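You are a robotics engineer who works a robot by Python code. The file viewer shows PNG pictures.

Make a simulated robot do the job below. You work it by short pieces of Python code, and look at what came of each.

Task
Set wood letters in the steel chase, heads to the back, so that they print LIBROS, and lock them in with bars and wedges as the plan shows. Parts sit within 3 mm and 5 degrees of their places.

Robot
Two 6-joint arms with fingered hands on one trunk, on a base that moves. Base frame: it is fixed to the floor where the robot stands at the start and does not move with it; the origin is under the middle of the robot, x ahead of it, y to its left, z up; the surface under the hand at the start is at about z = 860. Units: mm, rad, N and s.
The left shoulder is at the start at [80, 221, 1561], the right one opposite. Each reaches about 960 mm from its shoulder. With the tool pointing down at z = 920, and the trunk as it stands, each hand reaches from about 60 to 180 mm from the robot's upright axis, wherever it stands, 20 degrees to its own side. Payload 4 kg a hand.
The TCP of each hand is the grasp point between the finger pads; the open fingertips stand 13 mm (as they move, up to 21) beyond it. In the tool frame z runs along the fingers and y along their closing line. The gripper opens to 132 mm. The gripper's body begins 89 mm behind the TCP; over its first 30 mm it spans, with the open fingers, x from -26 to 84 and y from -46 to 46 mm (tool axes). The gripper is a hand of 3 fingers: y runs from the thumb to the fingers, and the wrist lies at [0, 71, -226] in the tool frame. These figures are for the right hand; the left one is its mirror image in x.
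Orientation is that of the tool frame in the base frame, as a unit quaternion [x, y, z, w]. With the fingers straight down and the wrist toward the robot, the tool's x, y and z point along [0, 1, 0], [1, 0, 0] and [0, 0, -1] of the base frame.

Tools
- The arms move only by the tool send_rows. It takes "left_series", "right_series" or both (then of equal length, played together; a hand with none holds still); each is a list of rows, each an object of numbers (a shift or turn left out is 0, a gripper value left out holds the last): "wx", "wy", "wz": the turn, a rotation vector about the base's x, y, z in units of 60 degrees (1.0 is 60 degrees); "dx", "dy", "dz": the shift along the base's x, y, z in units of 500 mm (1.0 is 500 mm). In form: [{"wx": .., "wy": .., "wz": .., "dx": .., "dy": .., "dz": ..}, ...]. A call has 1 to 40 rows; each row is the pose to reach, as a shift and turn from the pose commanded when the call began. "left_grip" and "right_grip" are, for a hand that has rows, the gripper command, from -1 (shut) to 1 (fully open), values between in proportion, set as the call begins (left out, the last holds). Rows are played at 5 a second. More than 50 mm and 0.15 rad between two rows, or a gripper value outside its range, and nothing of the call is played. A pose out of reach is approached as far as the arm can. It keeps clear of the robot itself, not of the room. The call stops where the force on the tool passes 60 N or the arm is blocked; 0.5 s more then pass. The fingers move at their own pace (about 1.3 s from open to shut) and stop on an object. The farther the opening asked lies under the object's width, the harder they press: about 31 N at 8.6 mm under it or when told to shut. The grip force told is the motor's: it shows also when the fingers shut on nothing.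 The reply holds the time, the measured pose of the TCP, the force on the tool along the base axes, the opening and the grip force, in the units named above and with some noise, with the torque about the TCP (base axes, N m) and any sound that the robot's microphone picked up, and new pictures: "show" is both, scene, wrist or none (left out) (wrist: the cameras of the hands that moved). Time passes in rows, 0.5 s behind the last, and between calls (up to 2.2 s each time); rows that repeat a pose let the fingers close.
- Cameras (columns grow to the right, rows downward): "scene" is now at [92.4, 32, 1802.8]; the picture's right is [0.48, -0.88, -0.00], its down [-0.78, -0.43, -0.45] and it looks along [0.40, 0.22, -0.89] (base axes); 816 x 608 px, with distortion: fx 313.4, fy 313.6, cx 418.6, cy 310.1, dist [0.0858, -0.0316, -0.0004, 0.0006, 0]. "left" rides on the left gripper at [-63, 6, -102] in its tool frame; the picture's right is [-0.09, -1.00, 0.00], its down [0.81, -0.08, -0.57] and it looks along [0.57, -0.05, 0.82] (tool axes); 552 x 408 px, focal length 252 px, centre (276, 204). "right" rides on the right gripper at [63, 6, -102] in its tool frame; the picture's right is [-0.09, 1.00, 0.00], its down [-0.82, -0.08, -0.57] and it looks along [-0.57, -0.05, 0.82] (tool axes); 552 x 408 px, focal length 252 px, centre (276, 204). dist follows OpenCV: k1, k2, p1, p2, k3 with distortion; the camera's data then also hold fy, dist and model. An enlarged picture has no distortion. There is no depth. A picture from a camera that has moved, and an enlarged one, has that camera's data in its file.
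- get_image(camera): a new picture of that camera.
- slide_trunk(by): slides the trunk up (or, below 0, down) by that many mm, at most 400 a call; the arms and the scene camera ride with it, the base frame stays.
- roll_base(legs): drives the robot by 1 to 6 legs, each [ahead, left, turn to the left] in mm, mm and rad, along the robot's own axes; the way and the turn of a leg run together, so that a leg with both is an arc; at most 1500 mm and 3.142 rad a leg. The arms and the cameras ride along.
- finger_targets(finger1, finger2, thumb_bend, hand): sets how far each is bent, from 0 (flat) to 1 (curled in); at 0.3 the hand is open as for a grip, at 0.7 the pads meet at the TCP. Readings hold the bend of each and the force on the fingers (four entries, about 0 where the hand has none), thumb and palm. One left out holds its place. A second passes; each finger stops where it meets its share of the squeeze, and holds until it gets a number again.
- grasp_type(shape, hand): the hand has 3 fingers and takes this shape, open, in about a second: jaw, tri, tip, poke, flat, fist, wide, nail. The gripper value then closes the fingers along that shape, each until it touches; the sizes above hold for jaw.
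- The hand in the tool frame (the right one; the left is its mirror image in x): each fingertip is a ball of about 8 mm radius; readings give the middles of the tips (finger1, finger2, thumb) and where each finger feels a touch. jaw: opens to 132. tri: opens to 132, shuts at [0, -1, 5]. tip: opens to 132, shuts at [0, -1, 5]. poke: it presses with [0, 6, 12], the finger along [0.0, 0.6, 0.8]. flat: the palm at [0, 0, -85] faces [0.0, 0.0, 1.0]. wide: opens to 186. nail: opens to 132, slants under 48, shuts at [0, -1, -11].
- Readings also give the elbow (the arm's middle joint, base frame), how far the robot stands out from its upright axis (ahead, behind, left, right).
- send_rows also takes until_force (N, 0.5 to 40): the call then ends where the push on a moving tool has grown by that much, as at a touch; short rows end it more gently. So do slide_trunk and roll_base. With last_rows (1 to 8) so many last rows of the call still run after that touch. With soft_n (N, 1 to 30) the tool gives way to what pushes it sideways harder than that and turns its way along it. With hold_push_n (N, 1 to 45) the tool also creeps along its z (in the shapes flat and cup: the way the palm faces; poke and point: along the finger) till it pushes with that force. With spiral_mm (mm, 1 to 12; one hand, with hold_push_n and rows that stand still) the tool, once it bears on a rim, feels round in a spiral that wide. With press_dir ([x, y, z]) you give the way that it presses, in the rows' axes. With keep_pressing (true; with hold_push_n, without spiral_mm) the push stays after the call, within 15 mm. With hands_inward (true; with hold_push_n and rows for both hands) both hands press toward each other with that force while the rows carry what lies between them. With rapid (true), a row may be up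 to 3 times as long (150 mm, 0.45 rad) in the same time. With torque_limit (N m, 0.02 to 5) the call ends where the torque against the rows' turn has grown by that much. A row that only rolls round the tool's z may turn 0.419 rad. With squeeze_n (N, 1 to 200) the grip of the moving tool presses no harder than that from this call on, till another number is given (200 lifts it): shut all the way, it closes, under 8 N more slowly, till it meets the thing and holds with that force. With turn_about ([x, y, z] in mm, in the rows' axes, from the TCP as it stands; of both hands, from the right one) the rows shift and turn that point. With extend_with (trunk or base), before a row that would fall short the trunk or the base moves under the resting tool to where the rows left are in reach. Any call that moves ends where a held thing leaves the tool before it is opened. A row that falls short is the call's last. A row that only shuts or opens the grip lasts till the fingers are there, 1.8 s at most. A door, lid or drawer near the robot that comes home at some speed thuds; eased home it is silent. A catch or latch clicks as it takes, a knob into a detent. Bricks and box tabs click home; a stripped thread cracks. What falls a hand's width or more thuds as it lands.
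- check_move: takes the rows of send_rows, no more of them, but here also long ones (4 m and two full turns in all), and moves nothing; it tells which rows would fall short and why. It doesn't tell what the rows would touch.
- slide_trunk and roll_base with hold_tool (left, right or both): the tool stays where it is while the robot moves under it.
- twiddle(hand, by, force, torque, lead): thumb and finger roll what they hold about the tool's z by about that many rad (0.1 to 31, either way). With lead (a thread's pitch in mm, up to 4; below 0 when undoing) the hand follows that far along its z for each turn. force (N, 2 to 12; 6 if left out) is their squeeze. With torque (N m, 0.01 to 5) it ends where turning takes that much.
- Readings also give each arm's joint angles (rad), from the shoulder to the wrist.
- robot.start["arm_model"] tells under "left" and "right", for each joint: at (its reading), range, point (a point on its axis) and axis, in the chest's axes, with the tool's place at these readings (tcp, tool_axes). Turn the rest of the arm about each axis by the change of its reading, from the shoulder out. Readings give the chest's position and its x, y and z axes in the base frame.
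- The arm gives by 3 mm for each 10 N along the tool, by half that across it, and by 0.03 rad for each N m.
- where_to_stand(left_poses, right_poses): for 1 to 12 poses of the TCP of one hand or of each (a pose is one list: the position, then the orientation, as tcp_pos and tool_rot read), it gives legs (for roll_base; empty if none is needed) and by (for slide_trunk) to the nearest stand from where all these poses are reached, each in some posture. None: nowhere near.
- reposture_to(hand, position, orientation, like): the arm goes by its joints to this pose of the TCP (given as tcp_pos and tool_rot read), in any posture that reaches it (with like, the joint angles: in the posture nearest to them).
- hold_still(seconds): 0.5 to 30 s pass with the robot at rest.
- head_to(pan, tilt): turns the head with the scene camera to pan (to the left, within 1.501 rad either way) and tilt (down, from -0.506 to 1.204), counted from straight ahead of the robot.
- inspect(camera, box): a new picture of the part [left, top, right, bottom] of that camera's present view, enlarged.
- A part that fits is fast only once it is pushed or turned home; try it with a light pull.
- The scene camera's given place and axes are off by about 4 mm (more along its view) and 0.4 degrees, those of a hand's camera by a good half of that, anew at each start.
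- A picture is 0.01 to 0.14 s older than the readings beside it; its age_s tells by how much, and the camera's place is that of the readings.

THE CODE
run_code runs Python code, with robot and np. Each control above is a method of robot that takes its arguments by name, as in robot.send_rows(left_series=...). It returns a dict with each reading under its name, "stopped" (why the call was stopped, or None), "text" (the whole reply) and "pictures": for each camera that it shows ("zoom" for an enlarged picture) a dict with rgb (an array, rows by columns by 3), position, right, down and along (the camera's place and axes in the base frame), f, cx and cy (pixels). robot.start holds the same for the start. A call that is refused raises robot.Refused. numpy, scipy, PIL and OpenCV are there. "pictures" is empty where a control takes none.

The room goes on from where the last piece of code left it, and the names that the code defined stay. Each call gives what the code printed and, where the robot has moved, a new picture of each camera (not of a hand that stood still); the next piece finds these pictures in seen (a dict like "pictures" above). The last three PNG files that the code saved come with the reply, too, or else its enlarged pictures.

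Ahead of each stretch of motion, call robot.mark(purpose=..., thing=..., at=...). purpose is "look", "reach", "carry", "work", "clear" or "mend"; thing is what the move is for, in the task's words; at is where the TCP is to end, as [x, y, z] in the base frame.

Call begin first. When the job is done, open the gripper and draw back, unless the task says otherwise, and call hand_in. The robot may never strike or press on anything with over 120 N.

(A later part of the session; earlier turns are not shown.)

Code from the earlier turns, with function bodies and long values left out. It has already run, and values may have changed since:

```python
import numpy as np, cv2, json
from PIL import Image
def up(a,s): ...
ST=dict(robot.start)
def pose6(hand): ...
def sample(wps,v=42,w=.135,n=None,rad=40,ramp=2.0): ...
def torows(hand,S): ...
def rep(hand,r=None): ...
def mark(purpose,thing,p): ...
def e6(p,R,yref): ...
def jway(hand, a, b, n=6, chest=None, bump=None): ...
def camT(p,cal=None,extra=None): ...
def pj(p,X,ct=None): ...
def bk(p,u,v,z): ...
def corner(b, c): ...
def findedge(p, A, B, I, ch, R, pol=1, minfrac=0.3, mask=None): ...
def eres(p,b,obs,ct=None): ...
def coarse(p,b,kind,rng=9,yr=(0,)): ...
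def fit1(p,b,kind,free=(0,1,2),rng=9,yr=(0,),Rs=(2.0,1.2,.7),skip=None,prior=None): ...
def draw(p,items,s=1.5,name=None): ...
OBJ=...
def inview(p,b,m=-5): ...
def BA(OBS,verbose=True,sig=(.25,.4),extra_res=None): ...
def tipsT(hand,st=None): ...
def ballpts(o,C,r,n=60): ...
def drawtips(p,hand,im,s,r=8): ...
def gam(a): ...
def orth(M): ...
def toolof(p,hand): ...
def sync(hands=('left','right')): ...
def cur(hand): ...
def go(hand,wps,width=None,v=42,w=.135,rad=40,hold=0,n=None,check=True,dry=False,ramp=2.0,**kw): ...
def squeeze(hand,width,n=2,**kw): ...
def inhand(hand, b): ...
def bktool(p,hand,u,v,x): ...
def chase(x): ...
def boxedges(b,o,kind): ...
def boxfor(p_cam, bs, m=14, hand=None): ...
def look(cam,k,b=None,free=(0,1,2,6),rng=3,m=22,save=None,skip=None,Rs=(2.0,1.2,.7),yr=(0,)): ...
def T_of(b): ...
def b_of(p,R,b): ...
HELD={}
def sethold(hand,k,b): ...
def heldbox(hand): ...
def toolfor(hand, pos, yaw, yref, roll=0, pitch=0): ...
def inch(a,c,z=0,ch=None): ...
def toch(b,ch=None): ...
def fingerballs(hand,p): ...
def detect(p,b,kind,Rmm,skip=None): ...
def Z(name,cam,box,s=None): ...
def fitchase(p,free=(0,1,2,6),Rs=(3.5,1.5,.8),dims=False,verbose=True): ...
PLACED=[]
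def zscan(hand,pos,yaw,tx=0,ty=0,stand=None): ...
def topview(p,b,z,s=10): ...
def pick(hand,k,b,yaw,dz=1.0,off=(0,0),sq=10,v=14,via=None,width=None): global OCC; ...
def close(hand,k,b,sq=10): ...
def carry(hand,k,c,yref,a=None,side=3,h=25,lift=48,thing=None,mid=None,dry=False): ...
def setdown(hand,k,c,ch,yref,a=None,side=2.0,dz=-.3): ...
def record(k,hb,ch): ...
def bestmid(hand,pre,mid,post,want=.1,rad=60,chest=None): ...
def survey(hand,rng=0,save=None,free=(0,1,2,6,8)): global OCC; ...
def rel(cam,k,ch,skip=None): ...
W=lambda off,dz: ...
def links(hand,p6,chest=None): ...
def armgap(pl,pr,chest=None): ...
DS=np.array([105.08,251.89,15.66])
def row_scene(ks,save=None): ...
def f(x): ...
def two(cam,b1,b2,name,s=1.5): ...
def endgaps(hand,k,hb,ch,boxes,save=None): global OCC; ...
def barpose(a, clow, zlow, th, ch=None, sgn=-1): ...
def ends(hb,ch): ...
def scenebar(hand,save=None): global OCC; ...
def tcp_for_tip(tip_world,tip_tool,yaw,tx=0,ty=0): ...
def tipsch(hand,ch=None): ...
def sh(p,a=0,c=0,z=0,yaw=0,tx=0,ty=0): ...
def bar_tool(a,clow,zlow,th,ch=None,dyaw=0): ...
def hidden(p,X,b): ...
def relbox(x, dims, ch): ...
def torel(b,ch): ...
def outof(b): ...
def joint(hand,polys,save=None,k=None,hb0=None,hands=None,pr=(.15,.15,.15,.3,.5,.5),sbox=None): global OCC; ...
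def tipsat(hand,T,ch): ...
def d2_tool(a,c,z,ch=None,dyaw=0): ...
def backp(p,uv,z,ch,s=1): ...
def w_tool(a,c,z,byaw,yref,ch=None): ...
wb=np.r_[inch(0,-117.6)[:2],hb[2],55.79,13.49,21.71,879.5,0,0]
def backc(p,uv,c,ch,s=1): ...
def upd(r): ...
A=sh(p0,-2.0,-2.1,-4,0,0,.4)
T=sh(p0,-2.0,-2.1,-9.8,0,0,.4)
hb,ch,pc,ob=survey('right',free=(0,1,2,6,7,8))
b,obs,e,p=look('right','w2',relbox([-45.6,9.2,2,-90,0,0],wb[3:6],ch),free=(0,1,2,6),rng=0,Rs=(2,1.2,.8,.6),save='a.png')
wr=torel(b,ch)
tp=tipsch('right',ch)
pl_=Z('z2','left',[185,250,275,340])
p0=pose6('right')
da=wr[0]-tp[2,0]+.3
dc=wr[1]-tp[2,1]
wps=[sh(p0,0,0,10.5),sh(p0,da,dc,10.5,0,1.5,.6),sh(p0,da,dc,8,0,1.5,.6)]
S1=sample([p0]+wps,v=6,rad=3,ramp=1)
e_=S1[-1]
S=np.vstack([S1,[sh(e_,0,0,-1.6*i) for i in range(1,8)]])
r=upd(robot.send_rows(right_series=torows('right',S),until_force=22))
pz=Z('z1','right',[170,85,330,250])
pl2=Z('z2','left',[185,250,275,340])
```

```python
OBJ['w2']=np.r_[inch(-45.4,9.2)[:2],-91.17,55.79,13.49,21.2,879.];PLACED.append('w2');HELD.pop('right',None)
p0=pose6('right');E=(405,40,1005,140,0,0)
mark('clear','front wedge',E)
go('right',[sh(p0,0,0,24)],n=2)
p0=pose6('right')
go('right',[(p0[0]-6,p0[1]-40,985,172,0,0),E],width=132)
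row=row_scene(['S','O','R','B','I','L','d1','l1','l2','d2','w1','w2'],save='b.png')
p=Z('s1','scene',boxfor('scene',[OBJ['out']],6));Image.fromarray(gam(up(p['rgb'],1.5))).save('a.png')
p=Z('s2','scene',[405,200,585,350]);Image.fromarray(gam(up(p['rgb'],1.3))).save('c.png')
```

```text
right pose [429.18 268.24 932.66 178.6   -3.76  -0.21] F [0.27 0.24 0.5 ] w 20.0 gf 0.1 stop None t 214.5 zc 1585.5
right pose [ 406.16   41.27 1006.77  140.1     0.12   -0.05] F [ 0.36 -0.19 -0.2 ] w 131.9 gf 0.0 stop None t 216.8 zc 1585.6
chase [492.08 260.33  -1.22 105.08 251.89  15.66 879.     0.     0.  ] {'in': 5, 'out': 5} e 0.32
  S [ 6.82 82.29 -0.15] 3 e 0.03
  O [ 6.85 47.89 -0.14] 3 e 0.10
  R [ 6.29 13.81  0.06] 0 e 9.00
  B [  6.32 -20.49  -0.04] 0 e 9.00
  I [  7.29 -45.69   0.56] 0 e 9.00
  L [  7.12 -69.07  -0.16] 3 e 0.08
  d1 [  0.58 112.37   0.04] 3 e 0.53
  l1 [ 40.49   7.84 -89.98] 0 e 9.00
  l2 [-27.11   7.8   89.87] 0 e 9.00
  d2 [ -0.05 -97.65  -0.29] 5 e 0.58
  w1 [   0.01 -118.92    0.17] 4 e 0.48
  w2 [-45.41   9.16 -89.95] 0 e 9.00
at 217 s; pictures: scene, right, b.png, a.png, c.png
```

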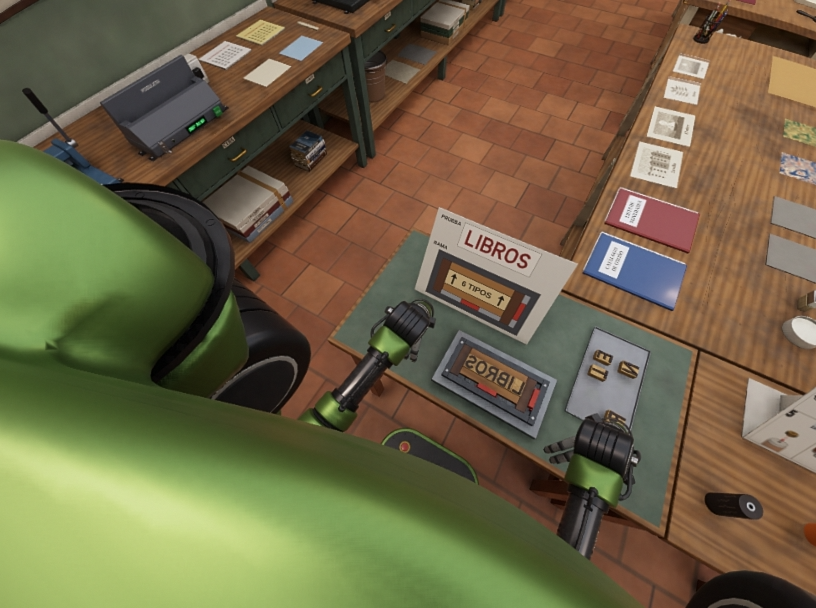

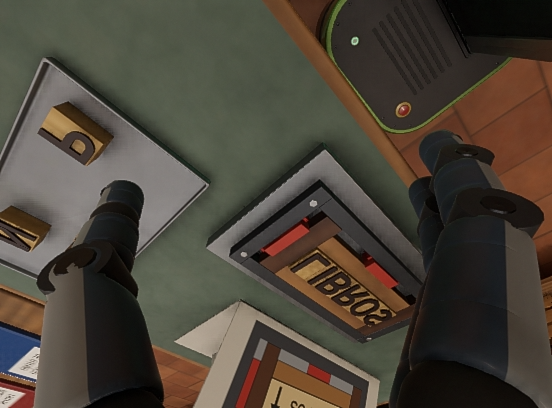

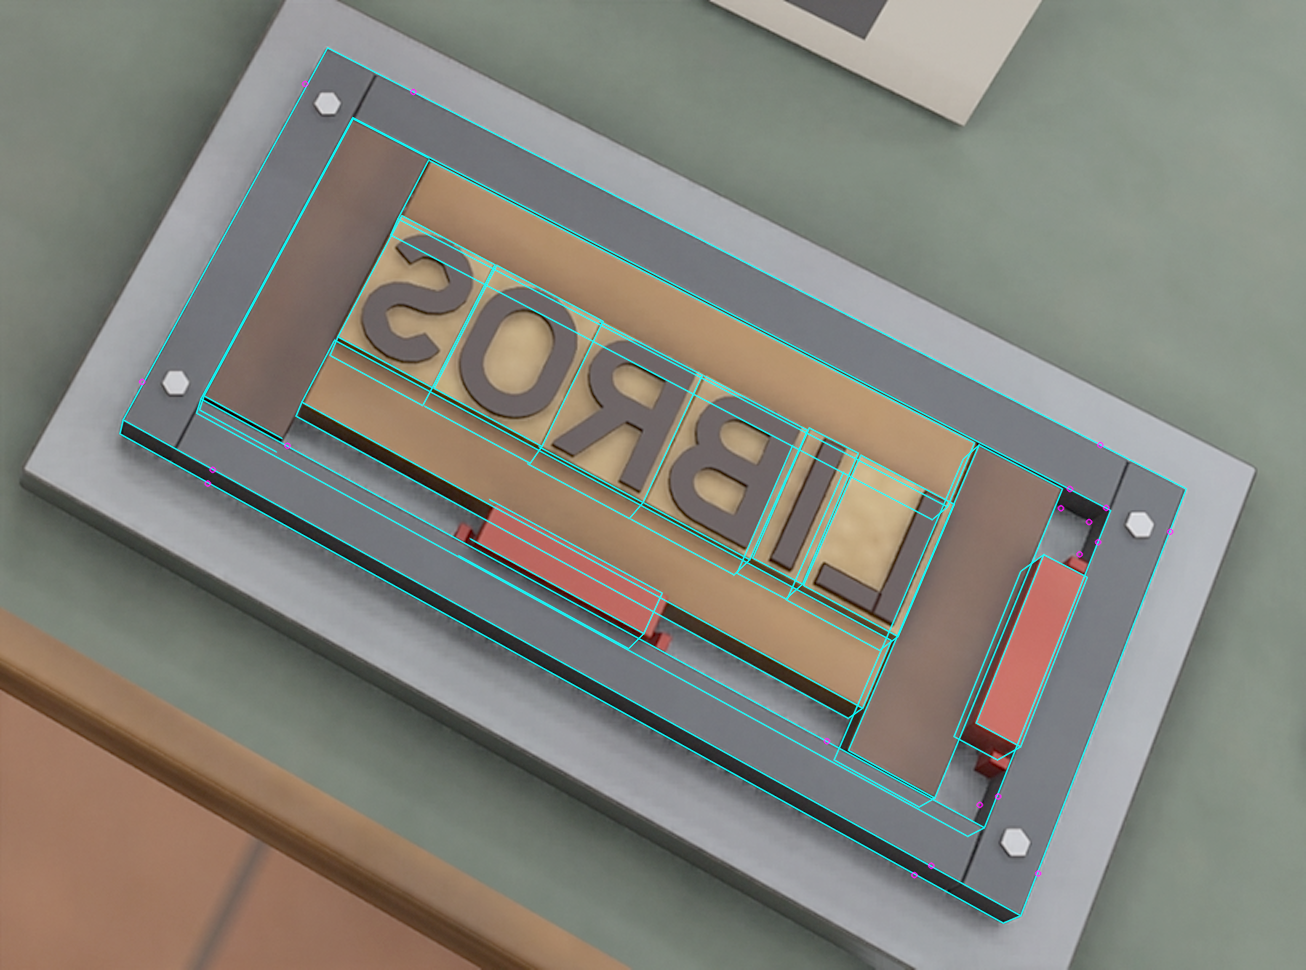

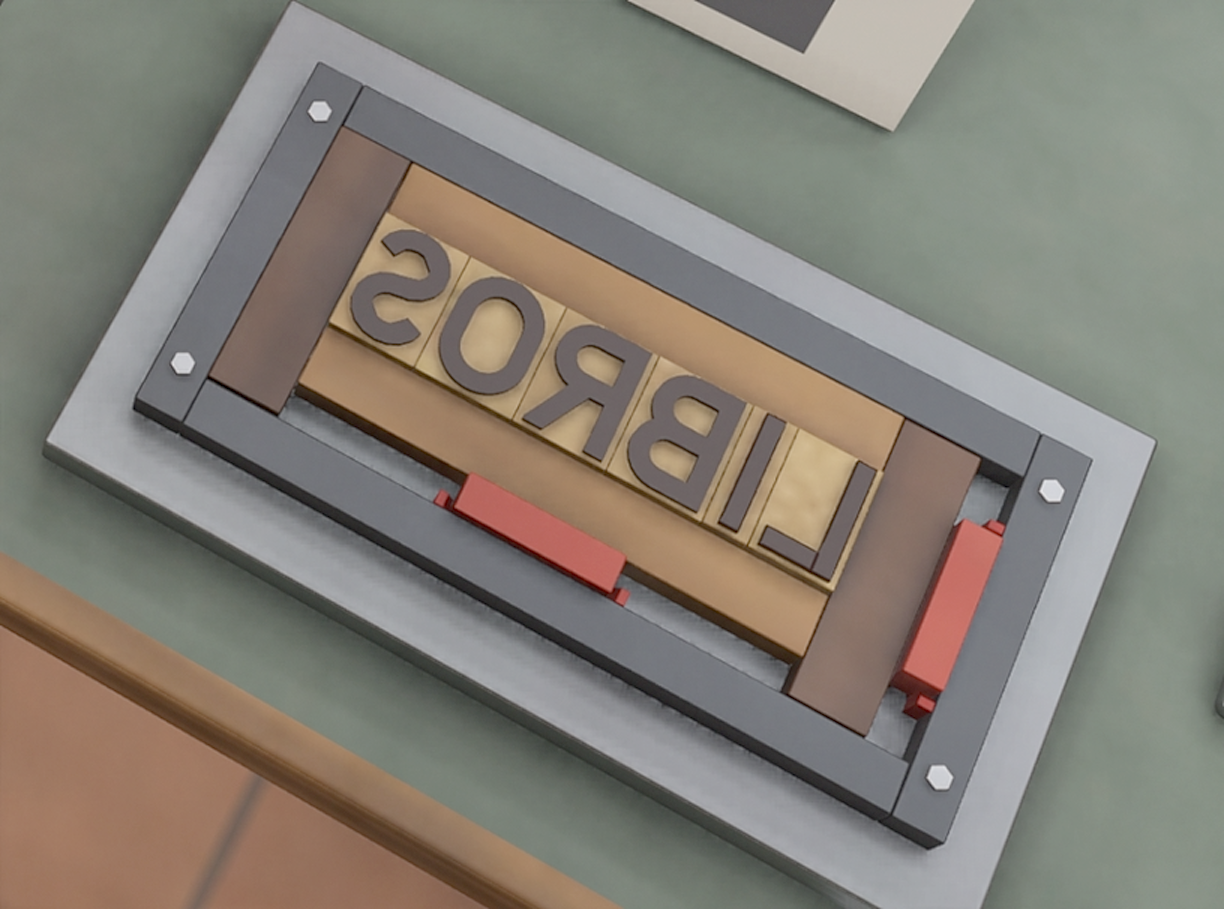

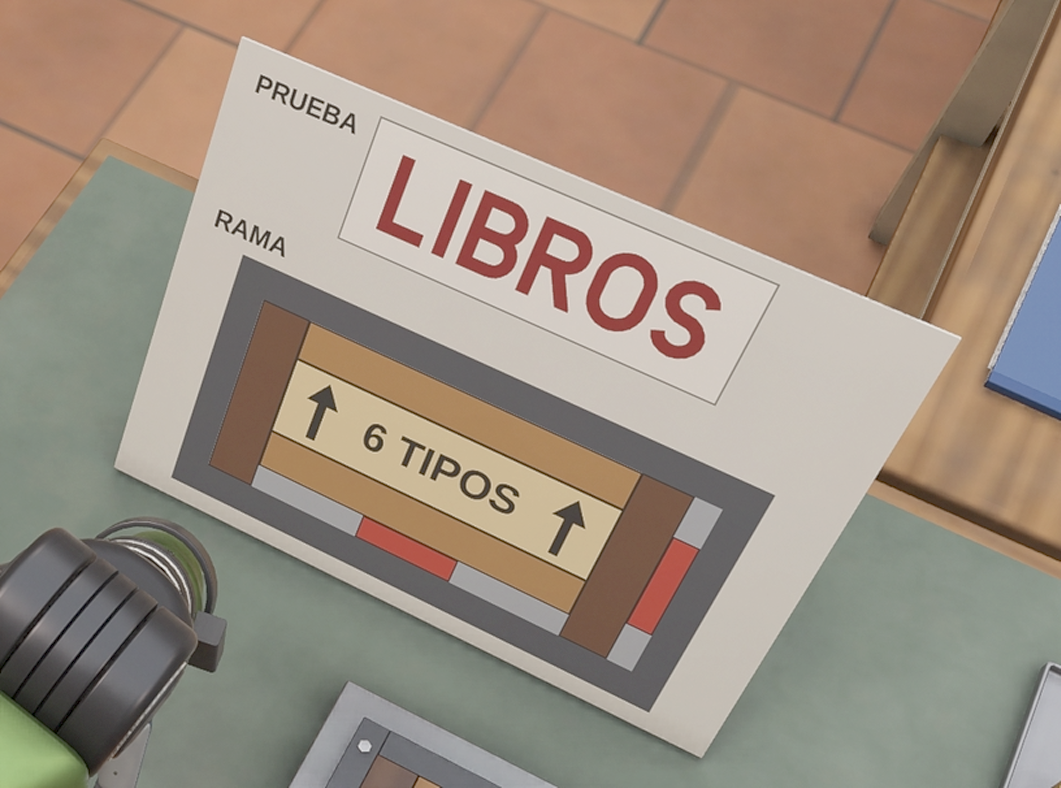

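```python
keep=OBJ['in'][3:6].copy();OBJ['in'][3:6]=DS
OCC=[OBJ[j] for j in PLACED];ps=Z('xs','scene',boxfor('scene',[OBJ['out']],4));cs,ob,tw=fitchase(ps,free=(0,1,2),Rs=(2,1,.7));OBJ['in'][3:6]=keep
def rect(p,ch,z,s=4.5):
    aa,cc=np.meshgrid(np.arange(75,-75,-1/s),np.arange(148,-148,-1/s),indexing='ij');P,R=T_of(ch)
    X=P+np.c_[aa.ravel(),cc.ravel(),np.full(aa.size,z)]@R.T;uv=pj(p,X).astype(np.float32).reshape(*aa.shape,2)
    return cv2.remap(p['rgb'],uv[...,0],uv[...,1],cv2.INTER_CUBIC)
im=gam(rect(ps,cs,22));Image.fromarray(np.vstack([im,im[150:480,::-1]])).save('a.png')
OCC=[]
for k,x in (('w2',[-45.6,9.2,0,-90,0,0]),('w1',[0,-118.9,0,0,0,0])):
    b=relbox(x,[55.79,13.49,21.2],cs);p2=Z('t','scene',boxfor('scene',[b],10));b2,obs,e=fit1(p2,b,'wedge',rng=0,Rs=(2,1.2,.8),skip=lambda a,c:a[2]==0 or c[2]==0);print(k,torel(b2,cs),len(obs),round(e,2))
p=Z('t2','left',[185,215,310,350]);Image.fromarray(gam(up(p['rgb'],2))).save('b.png')
p=Z('t3','right',[240,190,420,330]);Image.fromarray(gam(up(p['rgb'],2))).save('c.png')
print(ST['left_gripper_width'],ST['right_gripper_width'])
```

```text
chase [492.09 260.33  -1.22 105.08 251.89  15.66 879.     0.     0.  ] {'in': 5, 'out': 5} e 0.33
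w2 [-45.39   6.74   0.   -89.93   0.     0.  ] 3 0.23
w1 [   0.01 -118.93    0.      0.17    0.      0.  ] 4 0.51
111.3 131.9
at 217 s; pictures: a.png, b.png, c.png
```

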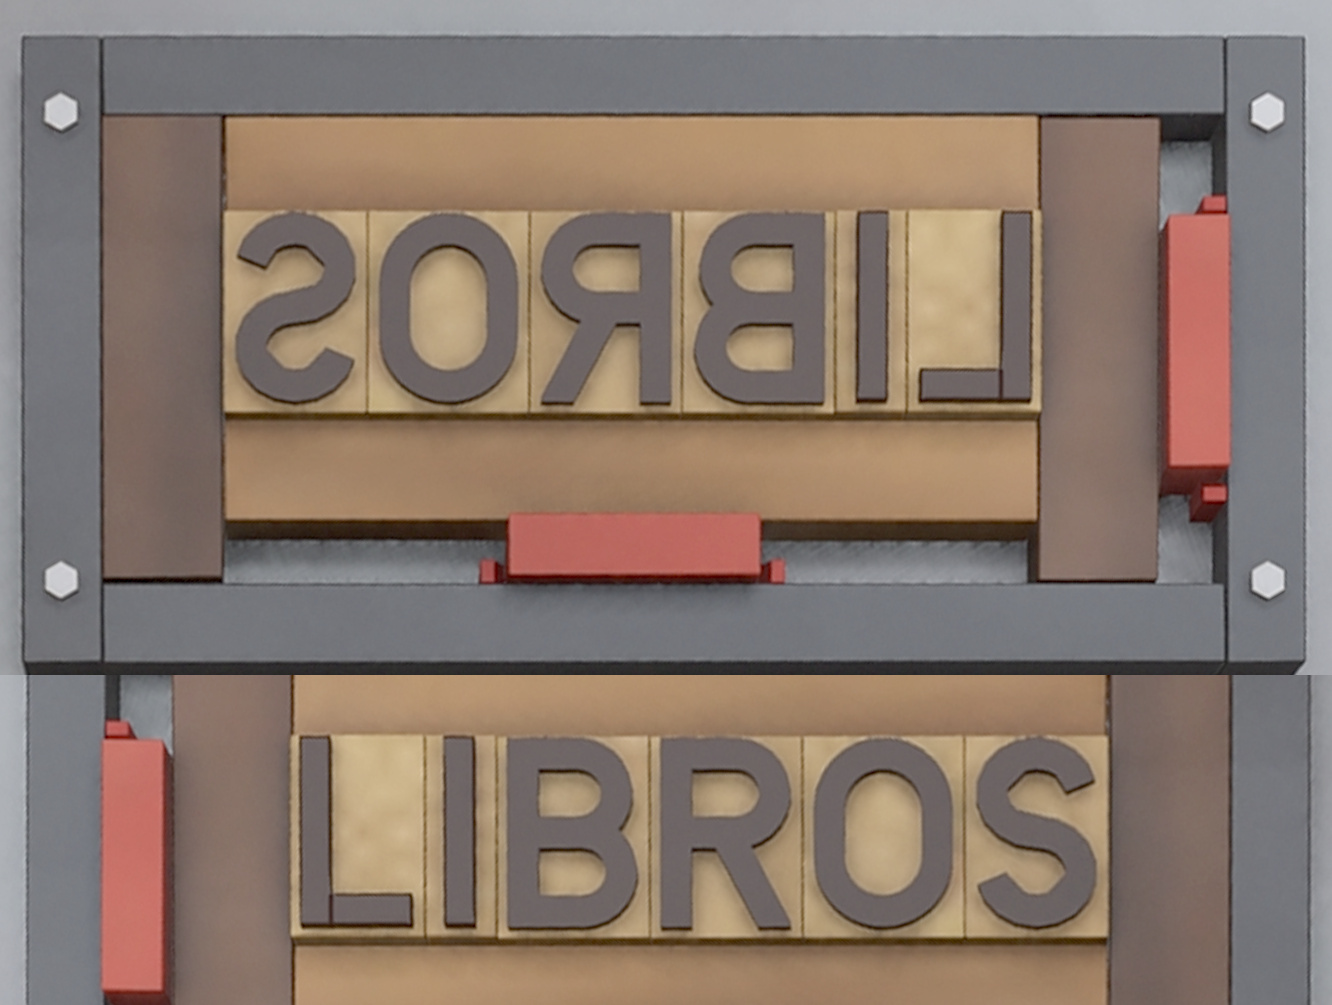

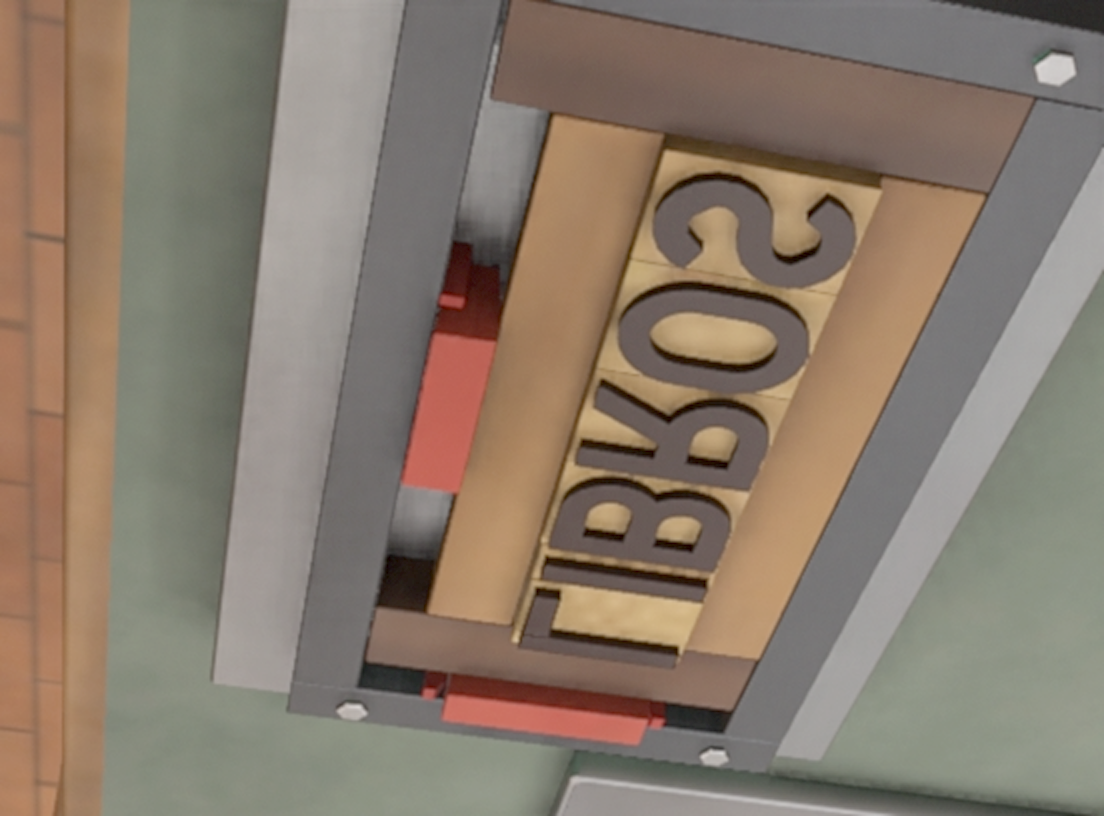

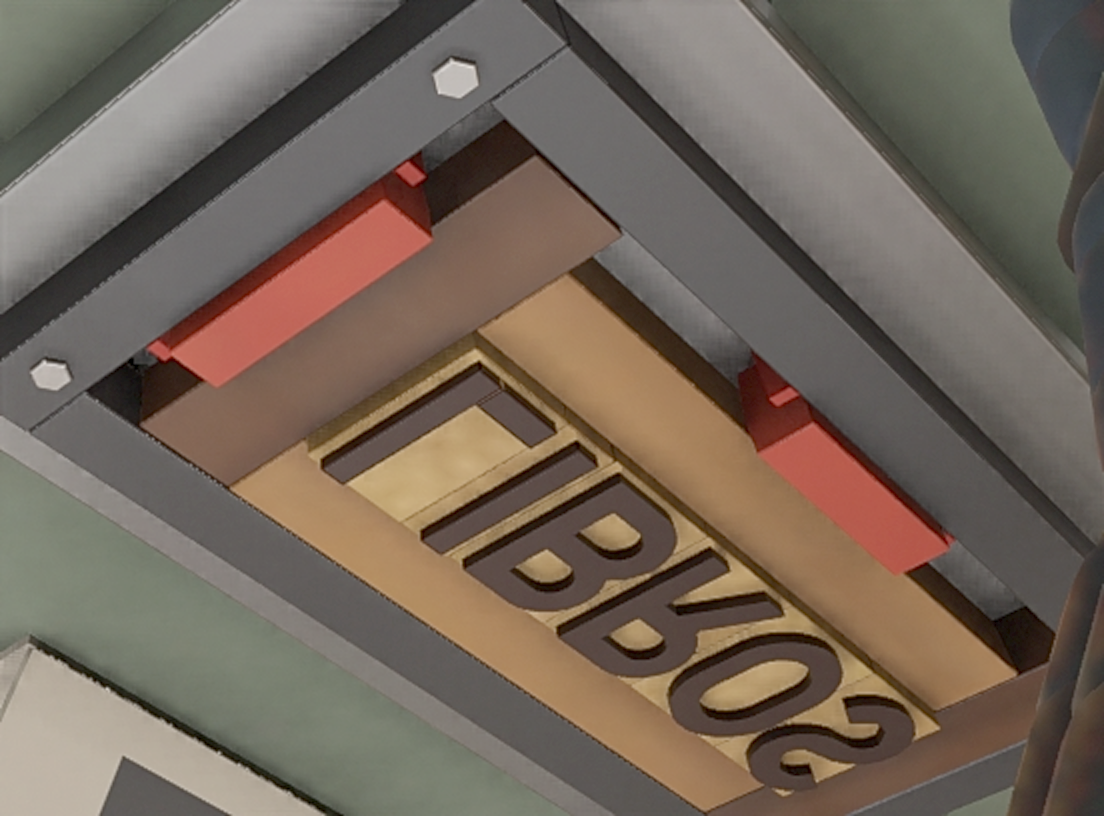

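Request:
hand_in()

```text
Handed in.
```

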